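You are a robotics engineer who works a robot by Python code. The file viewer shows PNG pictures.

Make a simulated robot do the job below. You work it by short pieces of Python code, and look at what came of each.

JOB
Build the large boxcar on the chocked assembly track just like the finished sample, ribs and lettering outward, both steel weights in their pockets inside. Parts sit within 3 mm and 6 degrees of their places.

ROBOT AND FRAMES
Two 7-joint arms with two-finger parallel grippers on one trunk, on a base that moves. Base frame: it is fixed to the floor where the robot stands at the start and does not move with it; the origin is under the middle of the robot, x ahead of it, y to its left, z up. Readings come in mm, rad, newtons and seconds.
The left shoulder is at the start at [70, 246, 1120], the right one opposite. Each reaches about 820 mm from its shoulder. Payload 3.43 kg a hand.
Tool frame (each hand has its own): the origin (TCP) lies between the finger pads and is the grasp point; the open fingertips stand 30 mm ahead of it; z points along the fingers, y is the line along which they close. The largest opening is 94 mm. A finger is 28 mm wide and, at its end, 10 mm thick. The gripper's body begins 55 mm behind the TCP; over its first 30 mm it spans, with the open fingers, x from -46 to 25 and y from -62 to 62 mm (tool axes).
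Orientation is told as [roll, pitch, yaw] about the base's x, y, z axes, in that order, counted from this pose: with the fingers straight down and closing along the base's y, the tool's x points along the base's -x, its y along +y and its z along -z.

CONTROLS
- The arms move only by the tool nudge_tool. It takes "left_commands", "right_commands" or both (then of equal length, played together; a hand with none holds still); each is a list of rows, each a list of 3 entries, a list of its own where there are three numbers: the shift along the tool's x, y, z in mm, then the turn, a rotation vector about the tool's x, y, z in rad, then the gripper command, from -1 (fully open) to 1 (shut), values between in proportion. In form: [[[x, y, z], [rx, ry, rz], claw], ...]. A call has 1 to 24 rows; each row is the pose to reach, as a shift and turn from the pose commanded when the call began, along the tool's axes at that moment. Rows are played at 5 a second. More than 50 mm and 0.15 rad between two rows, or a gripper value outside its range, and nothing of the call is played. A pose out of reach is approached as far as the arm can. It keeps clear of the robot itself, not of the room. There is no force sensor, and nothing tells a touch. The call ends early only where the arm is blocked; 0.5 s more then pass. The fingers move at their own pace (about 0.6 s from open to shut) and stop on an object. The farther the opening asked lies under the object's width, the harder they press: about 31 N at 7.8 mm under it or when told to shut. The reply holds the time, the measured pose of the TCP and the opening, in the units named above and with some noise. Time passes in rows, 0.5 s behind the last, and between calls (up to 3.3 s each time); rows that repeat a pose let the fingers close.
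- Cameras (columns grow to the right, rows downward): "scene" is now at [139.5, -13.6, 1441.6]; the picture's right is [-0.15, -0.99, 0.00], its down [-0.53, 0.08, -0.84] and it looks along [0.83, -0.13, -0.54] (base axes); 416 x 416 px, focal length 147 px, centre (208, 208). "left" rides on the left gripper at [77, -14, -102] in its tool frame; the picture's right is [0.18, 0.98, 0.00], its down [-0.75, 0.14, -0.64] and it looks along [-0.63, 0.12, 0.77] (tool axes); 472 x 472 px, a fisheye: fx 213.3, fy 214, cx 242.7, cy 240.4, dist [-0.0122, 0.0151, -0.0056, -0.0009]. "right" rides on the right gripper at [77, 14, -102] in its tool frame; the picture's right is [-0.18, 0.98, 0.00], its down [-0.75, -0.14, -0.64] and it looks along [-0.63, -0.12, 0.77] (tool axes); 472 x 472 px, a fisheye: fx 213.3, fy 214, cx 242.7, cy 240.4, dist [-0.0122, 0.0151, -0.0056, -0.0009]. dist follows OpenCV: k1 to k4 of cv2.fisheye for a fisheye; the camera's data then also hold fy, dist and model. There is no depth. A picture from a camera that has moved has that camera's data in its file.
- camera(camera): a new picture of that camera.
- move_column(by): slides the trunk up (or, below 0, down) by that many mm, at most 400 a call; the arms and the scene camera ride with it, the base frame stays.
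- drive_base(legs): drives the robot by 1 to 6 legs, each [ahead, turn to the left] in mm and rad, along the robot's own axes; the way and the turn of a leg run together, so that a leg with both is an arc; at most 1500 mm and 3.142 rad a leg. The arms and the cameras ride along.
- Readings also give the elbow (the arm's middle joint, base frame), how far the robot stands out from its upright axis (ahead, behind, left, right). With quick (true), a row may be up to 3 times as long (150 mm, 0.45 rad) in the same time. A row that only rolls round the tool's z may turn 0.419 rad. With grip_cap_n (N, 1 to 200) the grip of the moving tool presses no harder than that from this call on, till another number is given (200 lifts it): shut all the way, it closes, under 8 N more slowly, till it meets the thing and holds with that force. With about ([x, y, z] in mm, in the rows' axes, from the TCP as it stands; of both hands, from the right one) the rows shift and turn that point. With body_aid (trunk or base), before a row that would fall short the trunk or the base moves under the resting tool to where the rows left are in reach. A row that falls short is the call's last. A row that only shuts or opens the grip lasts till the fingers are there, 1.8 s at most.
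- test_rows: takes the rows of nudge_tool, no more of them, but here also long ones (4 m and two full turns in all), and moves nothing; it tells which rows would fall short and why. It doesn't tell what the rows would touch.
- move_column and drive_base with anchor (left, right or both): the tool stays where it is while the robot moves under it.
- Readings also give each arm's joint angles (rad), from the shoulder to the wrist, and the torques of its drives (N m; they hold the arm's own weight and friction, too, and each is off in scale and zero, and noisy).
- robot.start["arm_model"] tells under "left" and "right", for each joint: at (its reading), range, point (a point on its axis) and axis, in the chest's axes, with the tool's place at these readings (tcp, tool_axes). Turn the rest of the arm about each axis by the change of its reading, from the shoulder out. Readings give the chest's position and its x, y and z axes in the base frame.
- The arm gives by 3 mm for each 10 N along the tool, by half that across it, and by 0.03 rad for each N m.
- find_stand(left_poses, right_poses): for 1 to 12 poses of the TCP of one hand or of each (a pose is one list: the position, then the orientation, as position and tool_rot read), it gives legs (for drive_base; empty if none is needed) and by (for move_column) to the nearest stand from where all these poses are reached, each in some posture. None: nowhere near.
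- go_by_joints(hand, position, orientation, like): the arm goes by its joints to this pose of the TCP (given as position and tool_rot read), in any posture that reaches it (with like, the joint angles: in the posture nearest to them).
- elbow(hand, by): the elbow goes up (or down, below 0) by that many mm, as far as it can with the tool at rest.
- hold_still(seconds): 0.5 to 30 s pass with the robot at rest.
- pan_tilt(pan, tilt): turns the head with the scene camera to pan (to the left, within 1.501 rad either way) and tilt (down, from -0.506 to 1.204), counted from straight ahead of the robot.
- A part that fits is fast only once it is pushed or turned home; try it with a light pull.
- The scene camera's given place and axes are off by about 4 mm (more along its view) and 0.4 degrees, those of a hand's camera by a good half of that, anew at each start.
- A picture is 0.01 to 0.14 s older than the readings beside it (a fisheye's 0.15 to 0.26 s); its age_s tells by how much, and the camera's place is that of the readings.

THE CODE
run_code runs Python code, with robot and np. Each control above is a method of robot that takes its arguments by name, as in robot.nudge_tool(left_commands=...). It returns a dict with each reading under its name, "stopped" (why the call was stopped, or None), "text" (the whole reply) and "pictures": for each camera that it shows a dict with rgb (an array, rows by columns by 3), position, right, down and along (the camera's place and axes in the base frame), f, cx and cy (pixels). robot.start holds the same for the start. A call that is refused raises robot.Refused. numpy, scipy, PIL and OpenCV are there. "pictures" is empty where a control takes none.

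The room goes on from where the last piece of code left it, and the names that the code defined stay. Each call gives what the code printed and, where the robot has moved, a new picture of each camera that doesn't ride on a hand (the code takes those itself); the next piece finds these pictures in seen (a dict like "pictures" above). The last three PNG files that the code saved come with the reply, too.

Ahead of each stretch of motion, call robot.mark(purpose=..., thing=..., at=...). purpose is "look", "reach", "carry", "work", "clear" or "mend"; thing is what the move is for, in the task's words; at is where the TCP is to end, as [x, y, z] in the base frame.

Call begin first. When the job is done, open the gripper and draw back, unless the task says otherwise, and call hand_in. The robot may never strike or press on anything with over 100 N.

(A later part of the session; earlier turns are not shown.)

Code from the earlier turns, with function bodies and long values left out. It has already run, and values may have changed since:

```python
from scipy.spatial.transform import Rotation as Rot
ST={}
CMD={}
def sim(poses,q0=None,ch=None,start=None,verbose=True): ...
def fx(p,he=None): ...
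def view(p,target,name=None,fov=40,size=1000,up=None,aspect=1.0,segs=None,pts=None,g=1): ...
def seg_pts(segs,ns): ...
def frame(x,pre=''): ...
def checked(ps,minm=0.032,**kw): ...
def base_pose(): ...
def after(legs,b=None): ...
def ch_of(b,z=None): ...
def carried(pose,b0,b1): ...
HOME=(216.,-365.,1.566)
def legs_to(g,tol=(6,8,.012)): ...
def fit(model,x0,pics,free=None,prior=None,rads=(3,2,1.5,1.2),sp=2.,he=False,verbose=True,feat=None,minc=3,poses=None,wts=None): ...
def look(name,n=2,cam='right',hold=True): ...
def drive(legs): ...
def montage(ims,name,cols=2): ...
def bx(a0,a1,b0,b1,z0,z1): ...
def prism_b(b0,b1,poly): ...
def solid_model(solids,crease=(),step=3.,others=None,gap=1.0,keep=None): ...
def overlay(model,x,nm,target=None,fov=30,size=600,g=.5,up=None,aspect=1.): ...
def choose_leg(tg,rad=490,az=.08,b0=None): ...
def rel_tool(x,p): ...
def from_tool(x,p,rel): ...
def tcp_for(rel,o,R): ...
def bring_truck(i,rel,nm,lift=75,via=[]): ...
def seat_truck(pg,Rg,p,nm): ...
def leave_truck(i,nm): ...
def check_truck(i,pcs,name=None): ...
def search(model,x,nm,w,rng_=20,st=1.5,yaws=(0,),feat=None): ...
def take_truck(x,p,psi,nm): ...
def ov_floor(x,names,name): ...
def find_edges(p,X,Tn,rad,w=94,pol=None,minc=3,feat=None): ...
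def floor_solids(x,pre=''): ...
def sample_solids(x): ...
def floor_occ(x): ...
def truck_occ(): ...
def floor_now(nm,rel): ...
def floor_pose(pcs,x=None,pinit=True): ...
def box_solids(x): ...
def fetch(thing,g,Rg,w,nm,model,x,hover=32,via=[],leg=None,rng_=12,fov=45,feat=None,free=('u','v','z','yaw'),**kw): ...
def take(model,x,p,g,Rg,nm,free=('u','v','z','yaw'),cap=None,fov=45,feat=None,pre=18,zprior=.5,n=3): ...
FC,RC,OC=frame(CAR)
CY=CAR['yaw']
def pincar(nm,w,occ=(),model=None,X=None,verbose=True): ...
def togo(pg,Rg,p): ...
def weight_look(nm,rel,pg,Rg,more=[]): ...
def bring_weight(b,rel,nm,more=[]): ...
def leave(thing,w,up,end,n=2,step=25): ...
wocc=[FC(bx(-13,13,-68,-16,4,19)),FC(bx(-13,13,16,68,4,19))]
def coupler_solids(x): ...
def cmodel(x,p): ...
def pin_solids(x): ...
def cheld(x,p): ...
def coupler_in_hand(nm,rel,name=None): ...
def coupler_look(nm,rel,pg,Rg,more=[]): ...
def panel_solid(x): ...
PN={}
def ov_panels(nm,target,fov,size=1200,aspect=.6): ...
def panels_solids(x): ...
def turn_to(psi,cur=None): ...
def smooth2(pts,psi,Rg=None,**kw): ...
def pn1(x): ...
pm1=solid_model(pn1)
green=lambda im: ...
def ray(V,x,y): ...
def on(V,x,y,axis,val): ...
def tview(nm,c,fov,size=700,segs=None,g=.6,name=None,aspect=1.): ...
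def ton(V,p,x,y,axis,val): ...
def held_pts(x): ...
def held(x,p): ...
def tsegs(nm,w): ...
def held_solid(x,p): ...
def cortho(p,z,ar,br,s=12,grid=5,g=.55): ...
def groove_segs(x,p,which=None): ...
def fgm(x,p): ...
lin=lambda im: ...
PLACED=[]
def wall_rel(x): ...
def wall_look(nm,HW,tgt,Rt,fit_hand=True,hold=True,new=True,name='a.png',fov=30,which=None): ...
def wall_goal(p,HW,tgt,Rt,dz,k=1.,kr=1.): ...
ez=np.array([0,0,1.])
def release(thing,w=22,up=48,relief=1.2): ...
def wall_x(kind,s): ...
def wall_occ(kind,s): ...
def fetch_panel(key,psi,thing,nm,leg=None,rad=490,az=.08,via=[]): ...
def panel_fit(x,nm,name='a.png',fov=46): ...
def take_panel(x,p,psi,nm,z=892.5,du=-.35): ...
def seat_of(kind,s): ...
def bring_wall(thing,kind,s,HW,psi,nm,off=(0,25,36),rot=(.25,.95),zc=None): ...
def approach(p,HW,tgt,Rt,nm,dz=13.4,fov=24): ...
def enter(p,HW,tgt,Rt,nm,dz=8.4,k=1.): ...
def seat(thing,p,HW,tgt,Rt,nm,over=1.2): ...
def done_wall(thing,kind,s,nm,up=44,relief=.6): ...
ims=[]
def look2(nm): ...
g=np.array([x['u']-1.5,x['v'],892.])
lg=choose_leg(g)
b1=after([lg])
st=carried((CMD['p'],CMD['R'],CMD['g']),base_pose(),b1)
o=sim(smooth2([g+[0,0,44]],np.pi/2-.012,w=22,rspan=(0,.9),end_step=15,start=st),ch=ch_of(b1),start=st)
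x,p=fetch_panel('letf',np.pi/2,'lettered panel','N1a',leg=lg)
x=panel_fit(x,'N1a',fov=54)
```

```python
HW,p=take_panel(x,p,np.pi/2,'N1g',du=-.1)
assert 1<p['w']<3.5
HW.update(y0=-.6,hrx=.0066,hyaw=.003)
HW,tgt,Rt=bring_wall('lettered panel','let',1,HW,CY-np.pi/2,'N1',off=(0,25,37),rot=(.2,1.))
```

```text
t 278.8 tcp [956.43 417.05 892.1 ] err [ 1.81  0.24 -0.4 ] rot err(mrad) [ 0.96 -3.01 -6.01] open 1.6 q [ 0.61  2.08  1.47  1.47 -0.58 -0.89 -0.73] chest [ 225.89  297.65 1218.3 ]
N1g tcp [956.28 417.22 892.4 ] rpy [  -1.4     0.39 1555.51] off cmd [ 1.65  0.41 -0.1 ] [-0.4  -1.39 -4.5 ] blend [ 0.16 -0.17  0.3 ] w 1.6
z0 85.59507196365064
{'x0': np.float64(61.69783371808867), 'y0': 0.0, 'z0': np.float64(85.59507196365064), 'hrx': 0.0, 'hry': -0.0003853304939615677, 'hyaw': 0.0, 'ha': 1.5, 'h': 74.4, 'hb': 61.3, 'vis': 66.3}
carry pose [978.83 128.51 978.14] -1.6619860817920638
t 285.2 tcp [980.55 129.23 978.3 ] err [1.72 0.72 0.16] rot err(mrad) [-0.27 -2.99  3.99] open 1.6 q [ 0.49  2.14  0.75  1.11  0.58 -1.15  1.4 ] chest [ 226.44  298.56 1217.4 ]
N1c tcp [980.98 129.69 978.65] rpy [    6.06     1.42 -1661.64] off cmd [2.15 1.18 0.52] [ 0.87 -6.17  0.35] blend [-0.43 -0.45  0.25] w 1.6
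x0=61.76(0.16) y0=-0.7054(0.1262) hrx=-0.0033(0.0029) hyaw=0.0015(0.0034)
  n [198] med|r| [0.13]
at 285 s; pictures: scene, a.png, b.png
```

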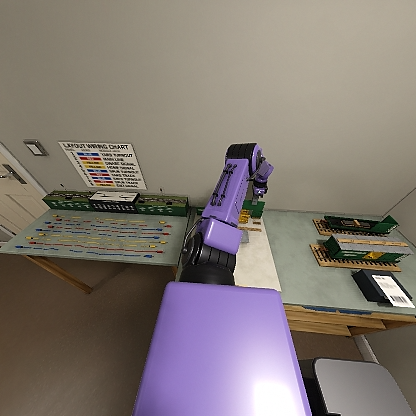

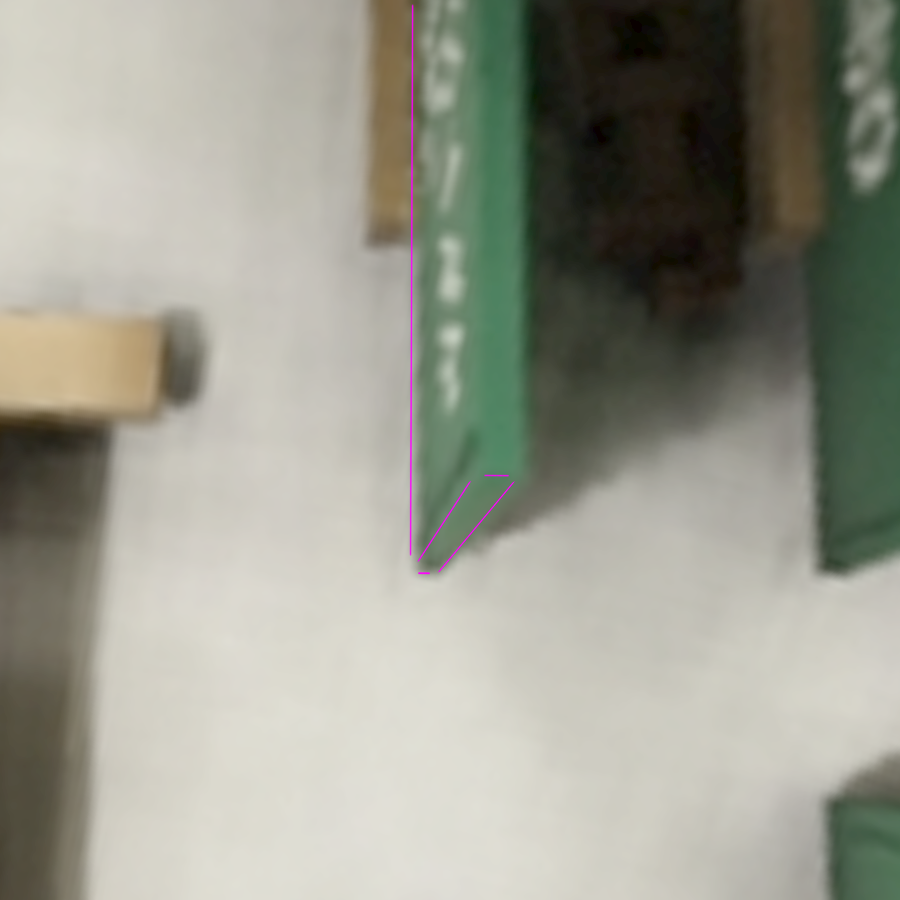

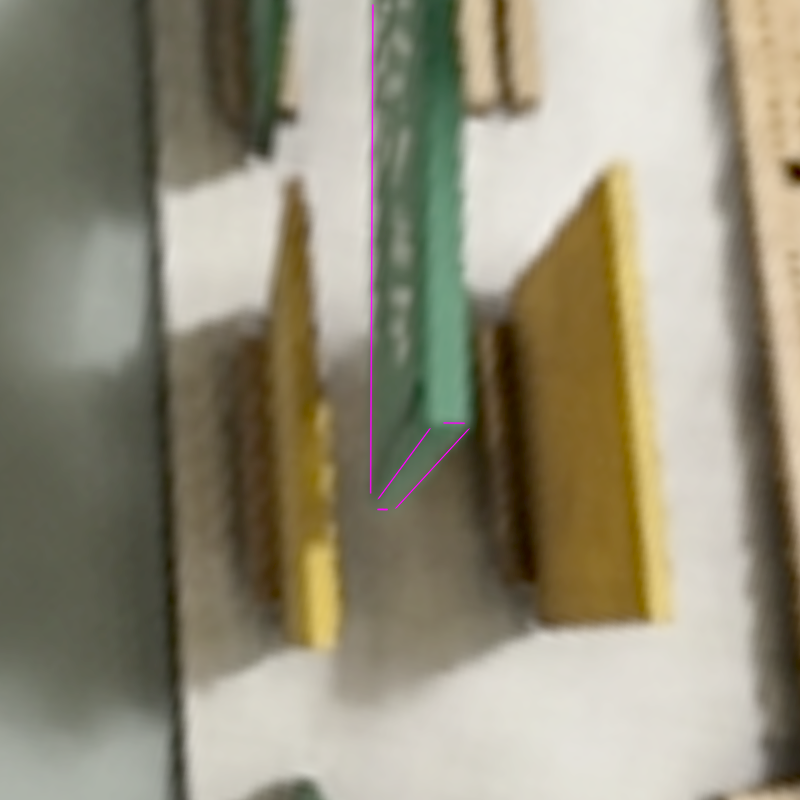

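```python
drive(legs_to(np.array(HOME)))
p,HW=wall_look('N1p',HW,tgt,Rt,fit_hand=False,fov=50)
```

```text
base [219.9, -356.727, 1.558] planned [221.079, -365.073, 1.559] legs [[-663.658, -0.007]] tcp [ 974.71 -531.82  979.4 ]
N1p tcp [ 974.58 -531.13  979.95] rpy [    3.91     0.59 -1667.28] off cmd [1.04 0.93 0.48] [-0.53 -4.22  2.72] blend [ 0.14 -0.18  0.05] w 1.6
u=935.58(0.11) v=-473.94(0.12) z=852.96(0.28) yaw=-0.0933(0.0011)
  n [484] med|r| [0.21]
near tip [43.98  8.5  41.43] far tip [  43.41 -114.09   41.4 ] top mid [ 43.15 -52.81 115.81] | bottom centre - seat [ 5.44 30.   37.51]
at 290 s; pictures: scene, a.png
```

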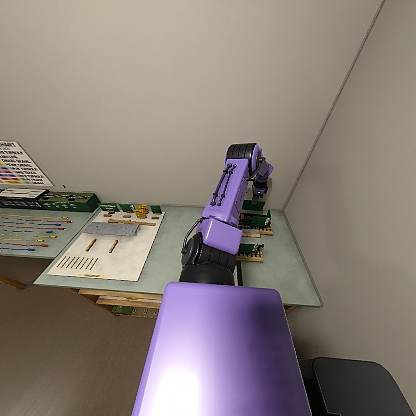

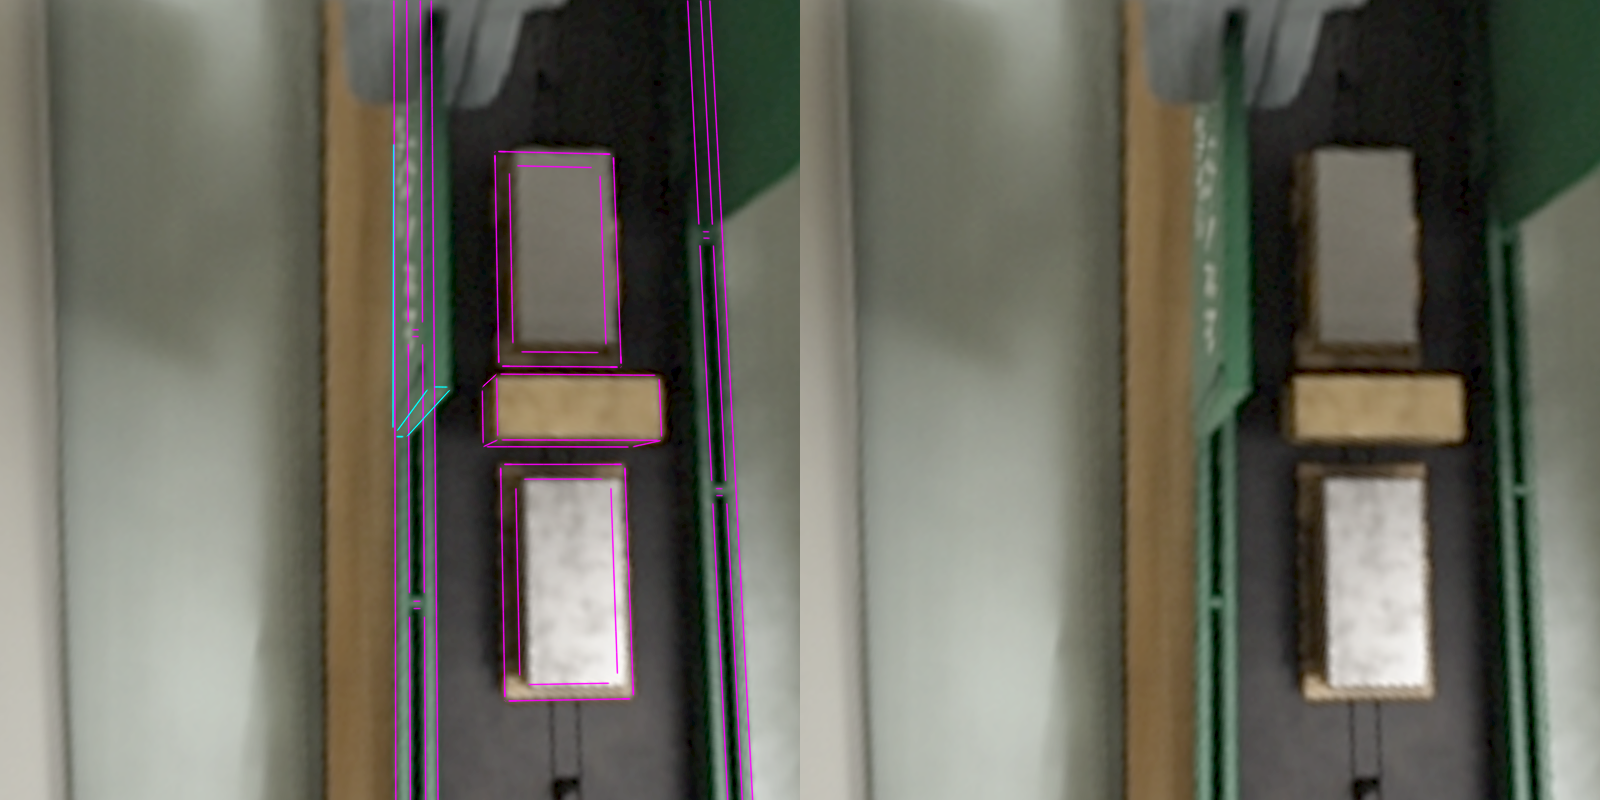

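```python
def leaned(Rt,kind,s,a=.014): return Rot.from_rotvec(RC@([-s*a,0,0] if kind=='end' else [0,s*a,0])).as_matrix()@Rt
Rt=leaned(Rt,'let',1)
p=approach(p,HW,tgt,Rt,'N1q')
```

```text
move [ -3.62 -29.98 -24.14] turn [-0.16 21.26  4.7 ]
t 291.1 tcp [ 967.91 -559.9   954.8 ] err [ 0.72  1.69 -0.53] rot err(mrad) [-5.01 -6.17  6.33] open 1.6 q [ 0.68  2.09  0.56  1.01  0.59 -1.18  1.37] chest [ 221.68 -357.03 1218.8 ]
N1q tcp [ 968.26 -559.58  954.87] rpy [  -15.41    -2.72 -1658.8 ] off cmd [ 1.07  2.01 -0.46] [-3.7  -5.88  6.53] blend [-0.35 -0.32  0.13] w 1.6
u=935.38(0.09) v=-473.40(0.11) z=851.36(0.24) yaw=-0.0951(0.0014)
  n [393] med|r| [0.24]
near tip [ 38.45 -21.16  17.76] far tip [  39.14 -143.75   18.15] top mid [ 39.69 -82.22  92.35] | bottom centre - seat [ 0.54  0.35 14.06]
at 292 s; pictures: scene, a.png
```

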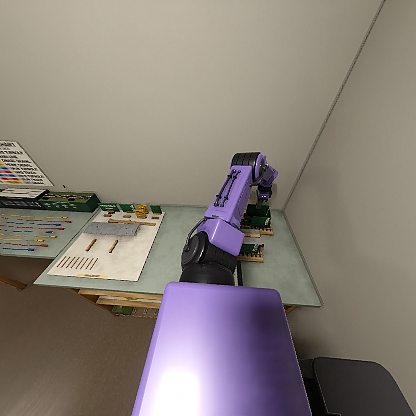

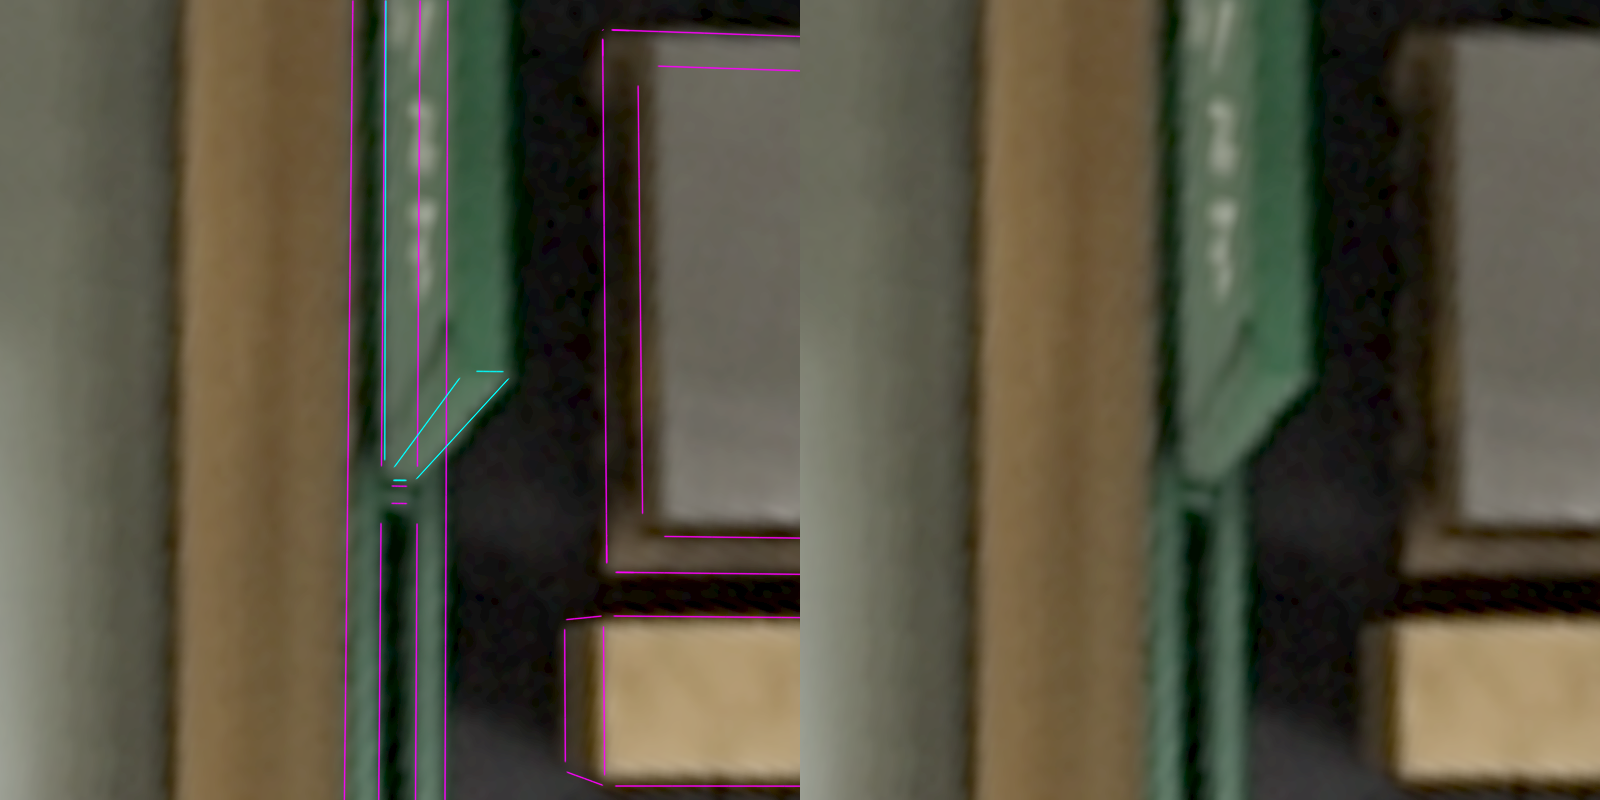

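```python
def enter(p,HW,tgt,Rt,nm,dz=8.6,k=.75,kr=.7):
    print(ST['right_joint torques'])
    pg,Rg=wall_goal(p,HW,tgt,Rt,dz,k=k,kr=kr)
    checked([(pg+ez*(12.4-dz),Rg,1.),(pg+ez*(11.3-dz),Rg,1.),(pg,Rg,1.)])
    p=wall_look(nm,HW,tgt,Rt,fit_hand=False,fov=22)[0]; print(ST['right_joint torques']); return p
p=enter(p,HW,tgt,Rt,'N1r')
```

```text
[-6.6, 17.75, -1.59, -4.73, 0.09, -0.06, 0.04]
move [-0.32 -0.41 -5.46] turn [ 2.19  1.37 -3.94]
t 292.5 tcp [ 965.98 -561.05  949.5 ] err [-0.86  0.92 -0.37] rot err(mrad) [ 2.   -4.19  1.25] open 1.6 q [ 0.71  2.09  0.54  1.    0.6  -1.18  1.37] chest [ 221.66 -356.93 1218.8 ]
N1r tcp [ 966.36 -560.79  950.01] rpy [  -18.31     8.5  -1666.95] off cmd [-0.48  1.18  0.14] [ 5.42 -5.22  2.29] blend [-0.3  -0.14 -0.31] w 1.6
u=933.74(0.09) v=-473.96(0.11) z=852.23(0.24) yaw=-0.0931(0.0014)
  n [430] med|r| [0.25]
near tip [ 38.47 -20.93  12.74] far tip [  37.91 -143.53   11.75] top mid [ 39.3  -82.84  86.64] | bottom centre - seat [-0.06  0.57  8.35]
[-6.45, 17.28, -1.52, -4.5, 0.14, -0.05, 0.03]
at 293 s; pictures: scene, a.png
```

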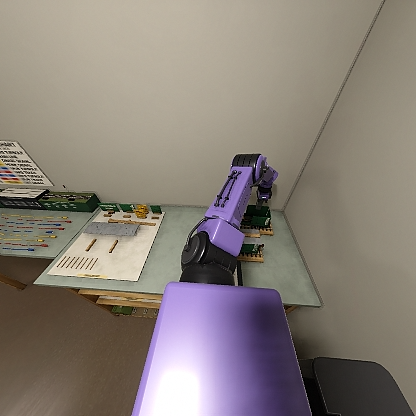

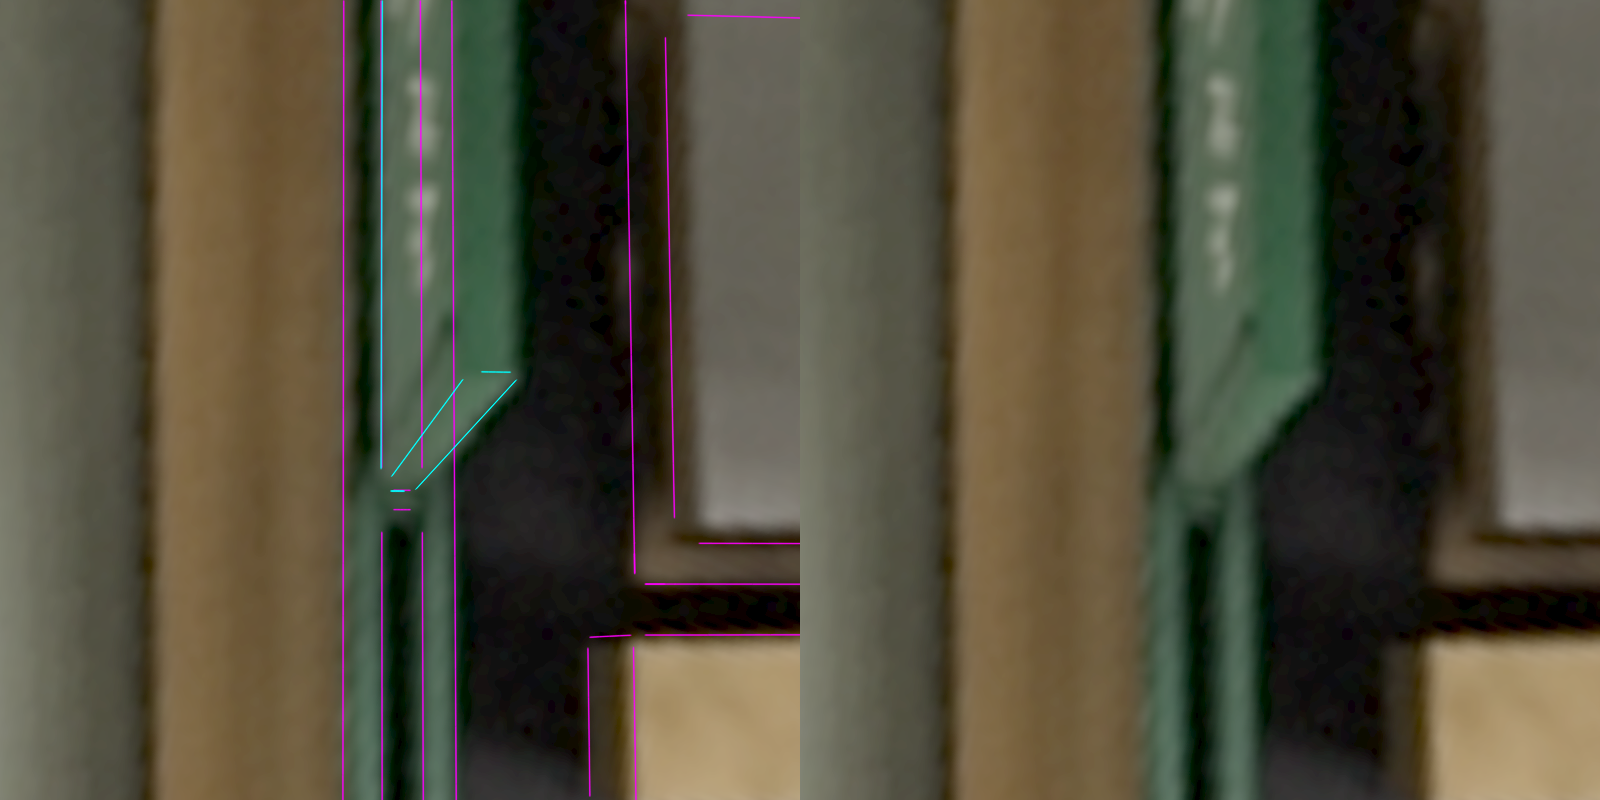

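```python
pg,Rg=wall_goal(p,HW,tgt,Rt,5.3,k=1.,kr=0)
checked([(pg+2.5*ez,Rg,1.),(pg,Rg,1.)])
p=wall_look('N1s',HW,tgt,Rt,fit_hand=False,fov=22)[0]; print(ST['right_joint torques'])
```

```text
move [ 0.06 -0.57 -3.05] turn [0. 0. 0.]
t 294.0 tcp [ 966.84 -561.91  947.7 ] err [-0.    0.62  0.88] rot err(mrad) [-2.18 -5.79  1.25] open 1.6 q [ 0.72  2.08  0.53  0.99  0.6  -1.18  1.37] chest [ 221.46 -356.96 1218.8 ]
N1s tcp [ 966.92 -561.04  947.59] rpy [  -17.58    -0.29 -1667.21] off cmd [0.07 1.5  0.77] [-3.4  -5.09  2.04] blend [-0.1  -0.78  0.71] w 1.6
u=934.51(0.09) v=-474.10(0.10) z=852.31(0.23) yaw=-0.0956(0.0015)
  n [416] med|r| [0.29]
near tip [ 38.4  -21.71   9.7 ] far tip [  38.13 -144.31    9.78] top mid [ 39.32 -82.96  84.13] | bottom centre - seat [ 0.01 -0.21  5.84]
[-7.14, 17.99, -1.51, -4.57, 0.07, 0.0, 0.04]
at 295 s; pictures: scene, a.png
```

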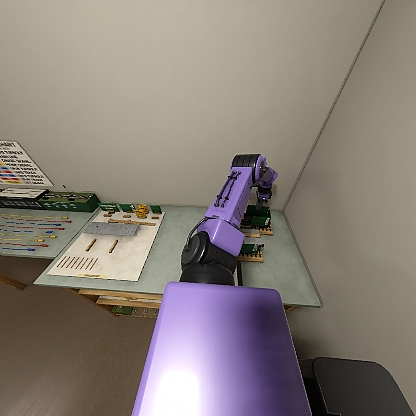

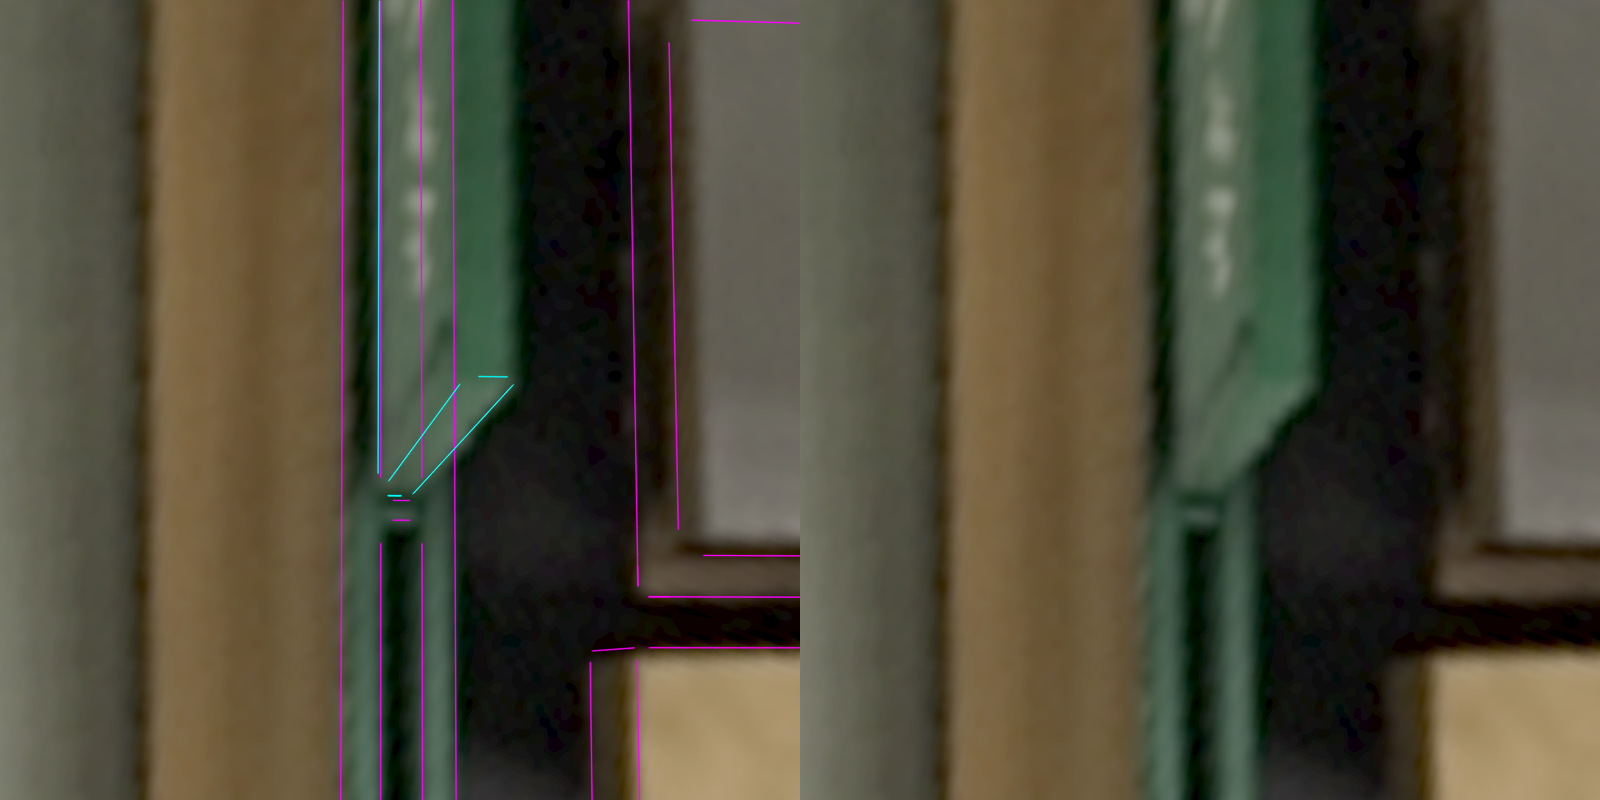

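```python
def depth(p,HW,tgt): return (RC.T@(p['pt']+p['Rt']@wall_rel(HW)[0]-OC)-tgt)[2]
def done_wall(thing,kind,s,nm,up=44,relief=.6):
    release(thing,up=up,relief=relief); PLACED.append(wall_occ(kind,s))
    p=look(nm); p=pincar(nm,p['w'],wocc+PLACED,model=fgm); x0=wall_x(kind,s)
    x=fit(pm1,x0,[(nm,p['w'])],free=['ry'],rads=(4,3,2,1.2),sp=1.5)
    c=np.array([x['u'],x['v'],x['z']+45])+p['Rt'][:,0]*8
    montage([overlay(pm1,x,nm,target=c,fov=60,size=750,up=-p['Rt'][:,0],g=.5),view(p,c,None,60,750,up=-p['Rt'][:,0],g=.5)],'c.png'); return x
p=seat('lettered panel',p,HW,tgt,Rt,'N1t')
assert abs(depth(p,HW,tgt))<.9
done_wall('lettered panel','let',1,'N1d');
```

```text
move [-0.01  0.13 -7.04] turn [0. 0. 0.]
t 295.5 tcp [ 967.29 -562.14  940.3 ] err [0.44 0.27 0.52] rot err(mrad) [-4.17 -5.6   1.26] open 1.6 q [ 0.74  2.07  0.51  0.99  0.6  -1.16  1.37] chest [ 221.27 -357.   1218.8 ]
N1t tcp [ 966.97 -561.    941.37] rpy [  -16.85     1.47 -1667.2 ] off cmd [0.13 1.41 1.59] [-1.73 -5.98  2.05] blend [ 0.21 -1.16 -0.47] w 1.6
u=934.75(0.09) v=-474.04(0.11) z=852.22(0.23) yaw=-0.0944(0.0015)
  n [378] med|r| [0.25]
near tip [ 38.26 -21.65   3.67] far tip [  37.83 -144.24    3.54] top mid [ 39.05 -83.03  78.  ] | bottom centre - seat [-0.21 -0.14 -0.29]
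[-6.71, 16.12, -1.24, -3.57, 0.05, -0.01, 0.03]
t 298.0 tcp [ 967.35 -561.93  982.8 ] err [ 0.5   0.49 -1.58] rot err(mrad) [-4.17 -5.6   1.26] open 21.7 q [ 0.61  2.14  0.62  1.03  0.6  -1.23  1.39] chest [ 220.36 -356.44 1218.9 ]
N1d tcp [ 967.3  -561.64  984.46] rpy [  -17.67     0.67 -1666.71] off cmd [0.46 0.77 0.08] [-2.44 -5.1   2.55] blend [ 0.28 -0.45 -0.66] w 21.7
u=934.42(0.09) v=-474.07(0.13) z=852.34(0.30) yaw=-0.0946(0.0013)
  n [444] med|r| [0.2]
ry=0.0328(0.0010)
  n [241] med|r| [0.27]
at 299 s; pictures: scene, a.png, c.png
```

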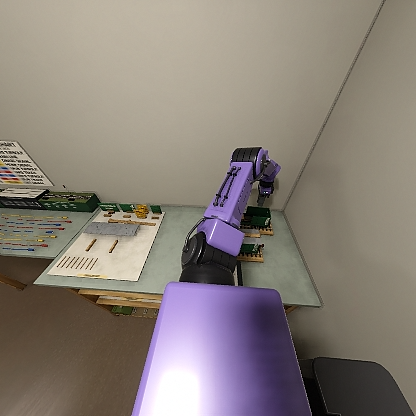

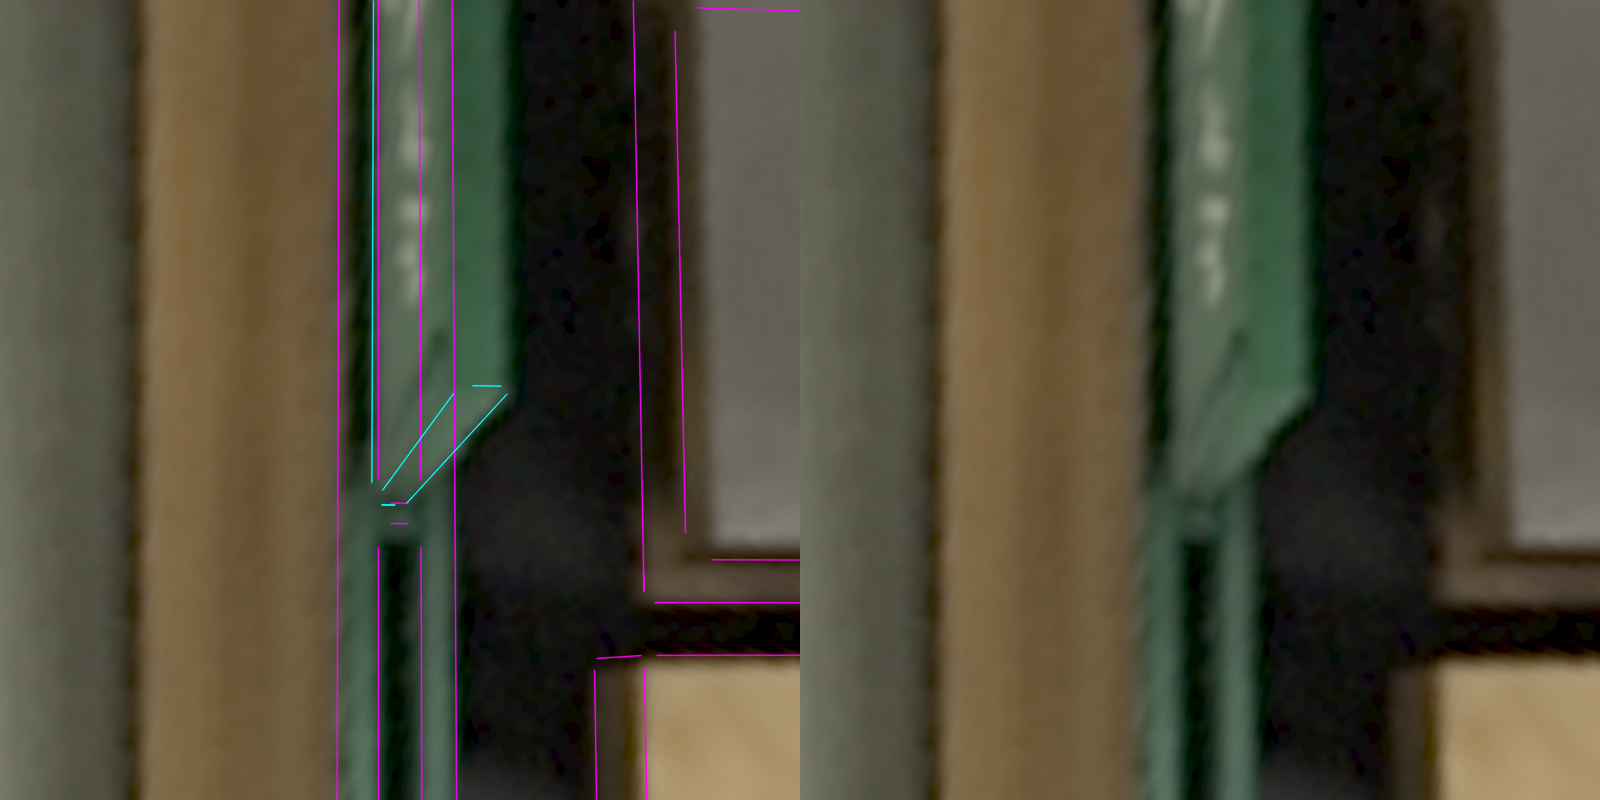

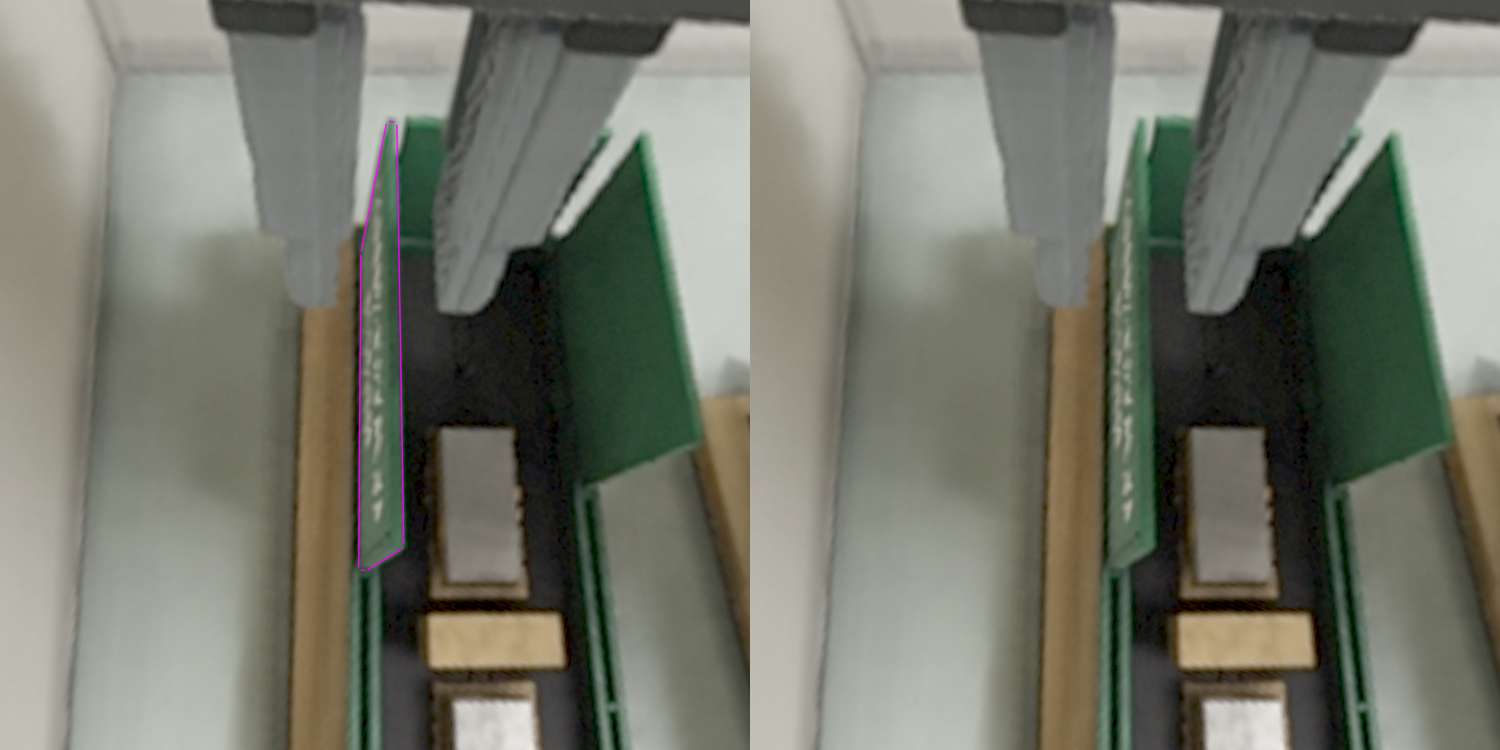

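```python
def walls_now(nm,lst,name='a.png',w=None,fov=70,target=None):
    p=fx(nm); w=p['w'] if w is None else w; X={}; sg=[]
    for kind,s in lst:
        x0=wall_x(kind,s); oth=[(frame(wall_x(k2,s2))[0](bx(-4,4,-wall_x(k2,s2)['hb'],wall_x(k2,s2)['hb'],0,74.4)),None) for k2,s2 in lst if (k2,s2)!=(kind,s)]
        keep=lambda X_,x0_:X_[:,2]>OC[2]+22
        m=solid_model(pn1,others=oth,keep=keep,gap=.3); best=None
        for r0 in(-.04,0,.04):
            y=dict(x0,ry=r0); q=dict(p,name=nm,x0=y); S_=m(y,q)
            if not S_: continue
            Xp,Tn=seg_pts(S_,[1]*len(S_)); e,n,ok,b=find_edges(q,Xp,Tn,1.,w); sc=(np.sqrt(b)*ok).sum()
            if best is None or sc>best[0]: best=(sc,y)
        x=fit(m,best[1],[(nm,w)],free=['ry'],rads=(2,1.5,1.2),sp=1.5,verbose=False); X[kind,s]=x
        print(kind,s,'top outward by %.1f mm'%(-x['ry']*74.4)); sg+=[a[:2] for a in m(x,dict(p,name=nm,x0=x))]
    view(p,FC([0,-60,50]) if target is None else target,name,fov,1000,up=-p['Rt'][:,0],g=.5,segs=sg); return X
walls_now('N1d',[('end',-1),('lad',-1),('let',1)]);
walls_now('L1d',[('end',-1),('lad',-1)],name='b.png');
```

```text
end -1 top outward by -2.2 mm
lad -1 top outward by 4.4 mm
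let 1 top outward by -2.4 mm
end -1 top outward by -1.3 mm
lad -1 top outward by 4.2 mm
at 299 s; pictures: a.png, b.png
```

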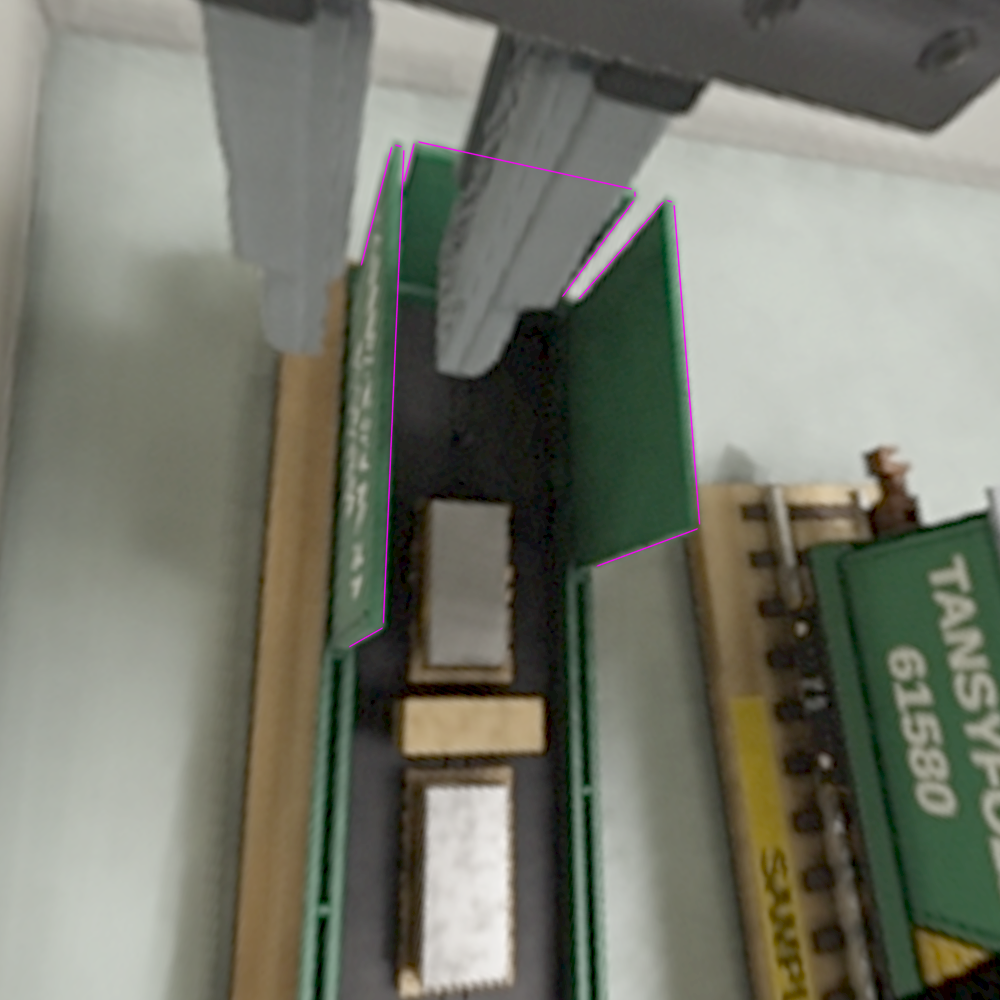

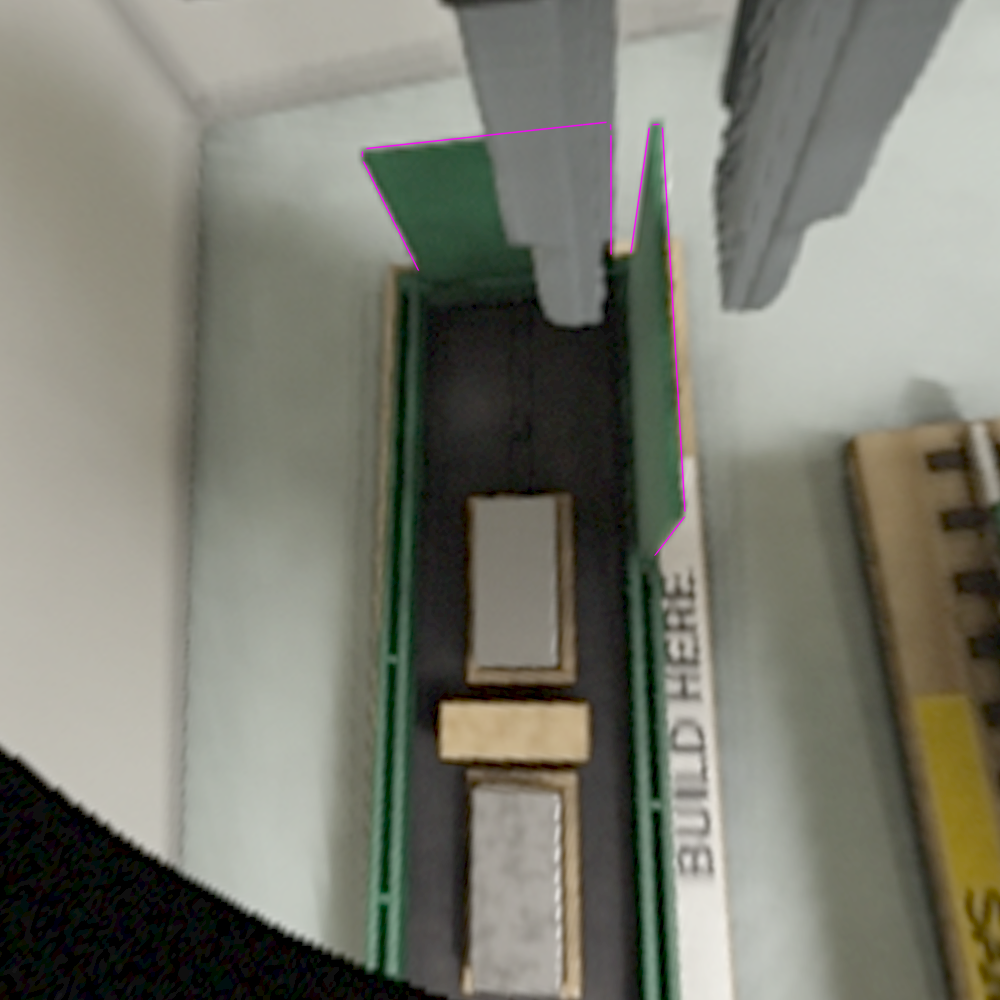

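```python
ims=[]
for nm,c,f in [('G1',[812,330,812],22),('T3',[812,330,812],22),('G4',[812,440,812],22),('H1g',[812,300,812],30),('H1g',[812,200,812],36),('K1g',[815,175,812],22),('H2g',[812,440,812],36),('K2g',[820,170,812],40),('F1g',[812,330,812],30)]:
    q=fx(nm); print(nm,np.round(q['position'])); ims.append(view(q,c,None,f,650,g=.45,aspect=.6))
montage(ims,'a.png',cols=3)
```

```text
G1 [548. 325. 944.]
T3 [547. 323. 977.]
G4 [550. 477. 941.]
H1g [655. 168. 943.]
H1g [655. 168. 943.]
K1g [606.  30. 946.]
H2g [698. 379. 944.]
K2g [762. 118. 947.]
F1g [655. 222. 959.]
at 299 s; pictures: a.png
```

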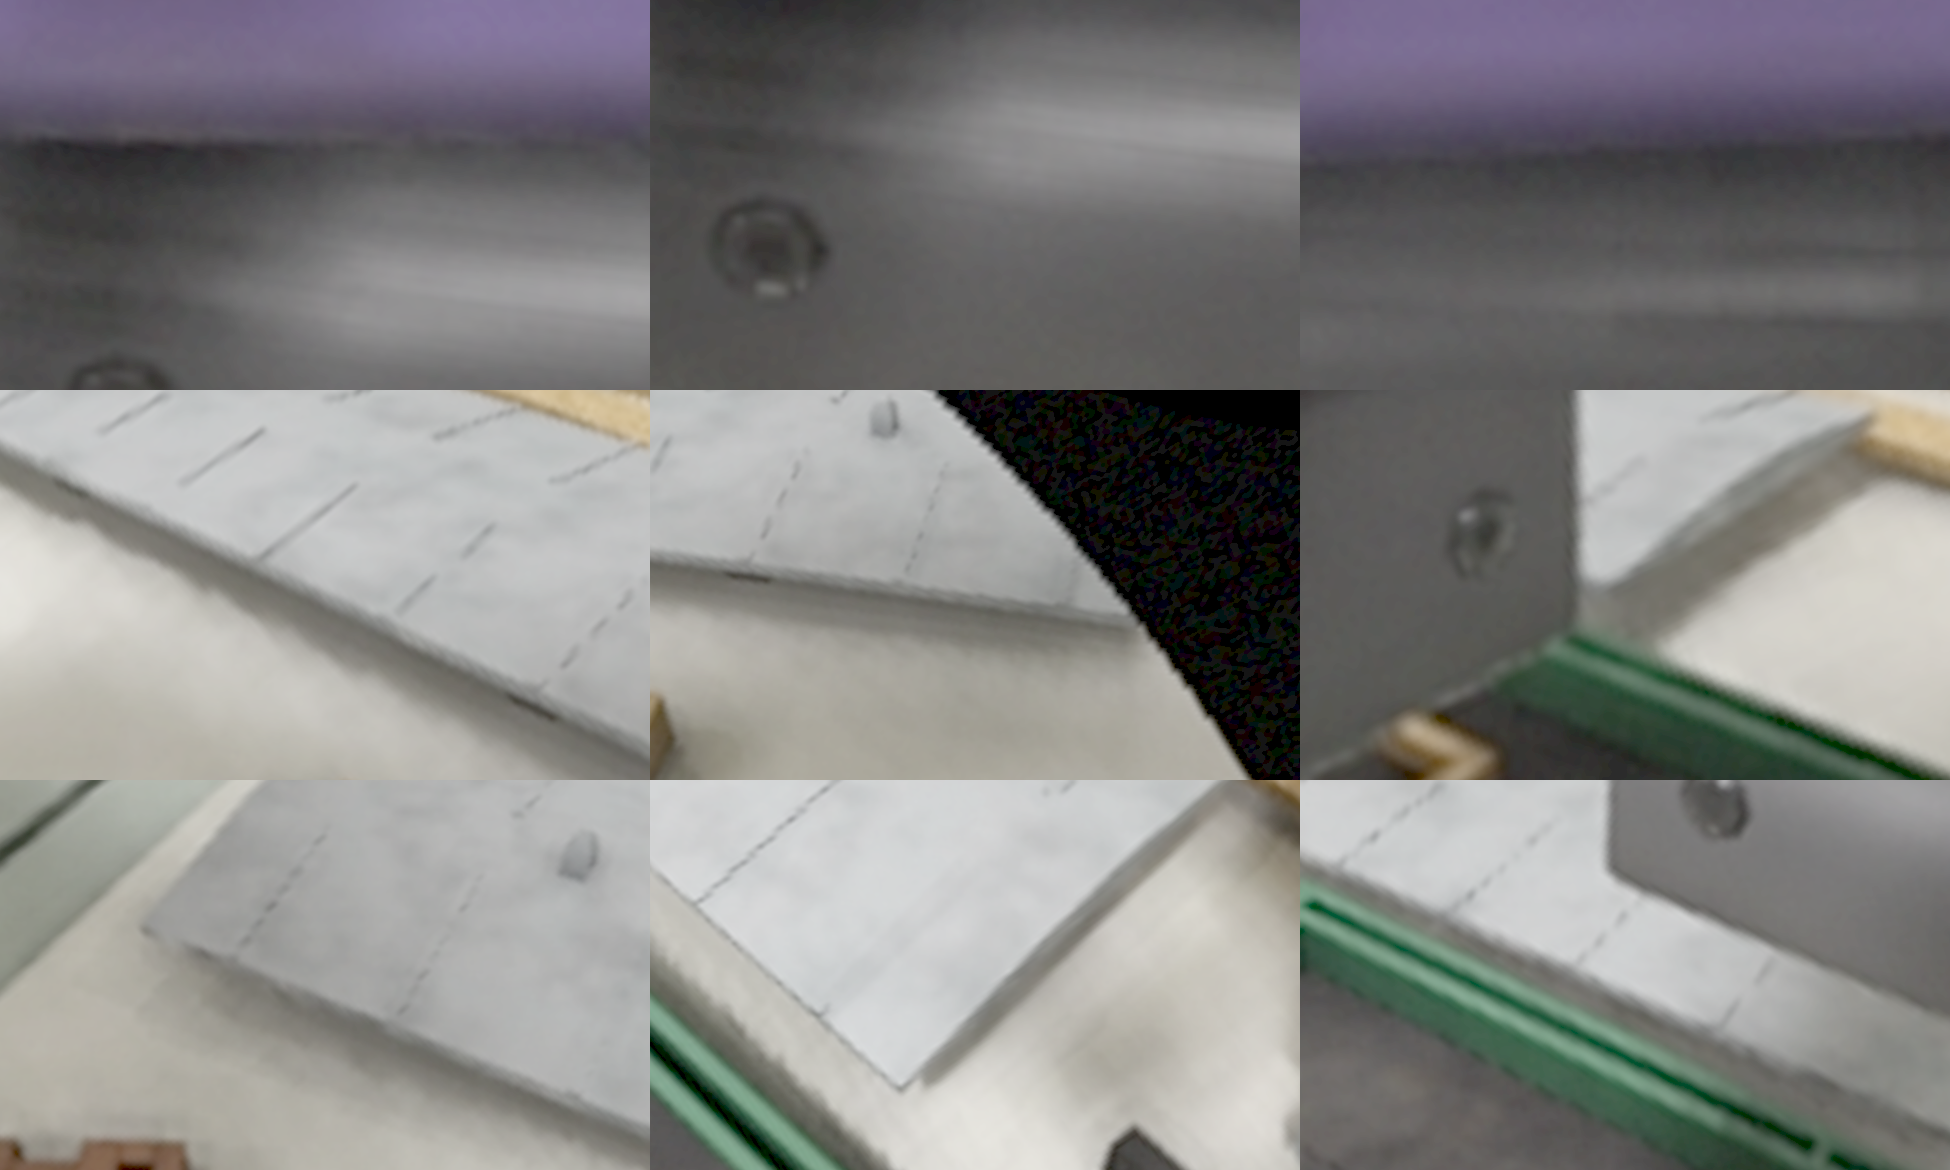

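```python
def roof_solids(x):
    F,R,o=frame(x); rw,rl=x['rW'],x['rL']; aa=np.linspace(-1,1,9)
    poly=[(-rw,0),(rw,0)]+[(-rw*t,x['r1']+(x['r2']-x['r1'])*(1-t*t)) for t in aa]
    return [(F(prism_b(-rl,rl,poly)),'r')]
def rm(x,p):
    F,R,o=frame(x); rw,rl=x['rW'],x['rL']; C=R.T@(p['position']-o) if 'x0' not in p else frame(p['x0'])[1].T@(p['position']-frame(p['x0'])[2]); sg=[]
    top=lambda t:x['r1']+(x['r2']-x['r1'])*(1-t*t)
    for s in(-1,1):
        z=0 if s*C[0]>rw+15 else x['r1']; sg.append((F([s*rw,-rl+2,z]),F([s*rw,rl-2,z]),None))
        if s*C[1]>rl+10: sg.append((F([-rw+2,s*rl,0]),F([rw-2,s*rl,0]),None))
        else:
            tt=np.linspace(-.96,.96,13); sg+=[(F([rw*a,s*rl,top(a)]),F([rw*b,s*rl,top(b)]),None) for a,b in zip(tt[:-1],tt[1:])]
    return sg
q=fx('E1'); V=view(q,[870,190,815],None,40,650,g=.4); print(on(V,160,80,2,815),on(V,205,362,2,815))
q=fx('H2'); V=view(q,[830,440,815],None,40,650,g=.4); print(on(V,797-650,1008-650,2,815),on(V,972-650,790-650,2,815))
RF=dict(u=848.,v=317.,z=814.,yaw=0.,rW=43.,rL=153.3,r1=1.5,r2=6.5)
nms=['E1','L1a','N1a','H1g','H2','H2g','C1','K2']
montage([overlay(rm,RF,n,target=[848,317,815] if n in('L1a','H1g') else [848,200,815] if n in('E1','K2') else [848,420,815],fov=70,size=500) for n in nms],'a.png',cols=4)
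```

```text
[779.65 159.07 815.  ] [873.43 157.07 815.  ]
[802.73 473.53 815.  ] [896.95 472.4  815.  ]
at 299 s; pictures: a.png
```

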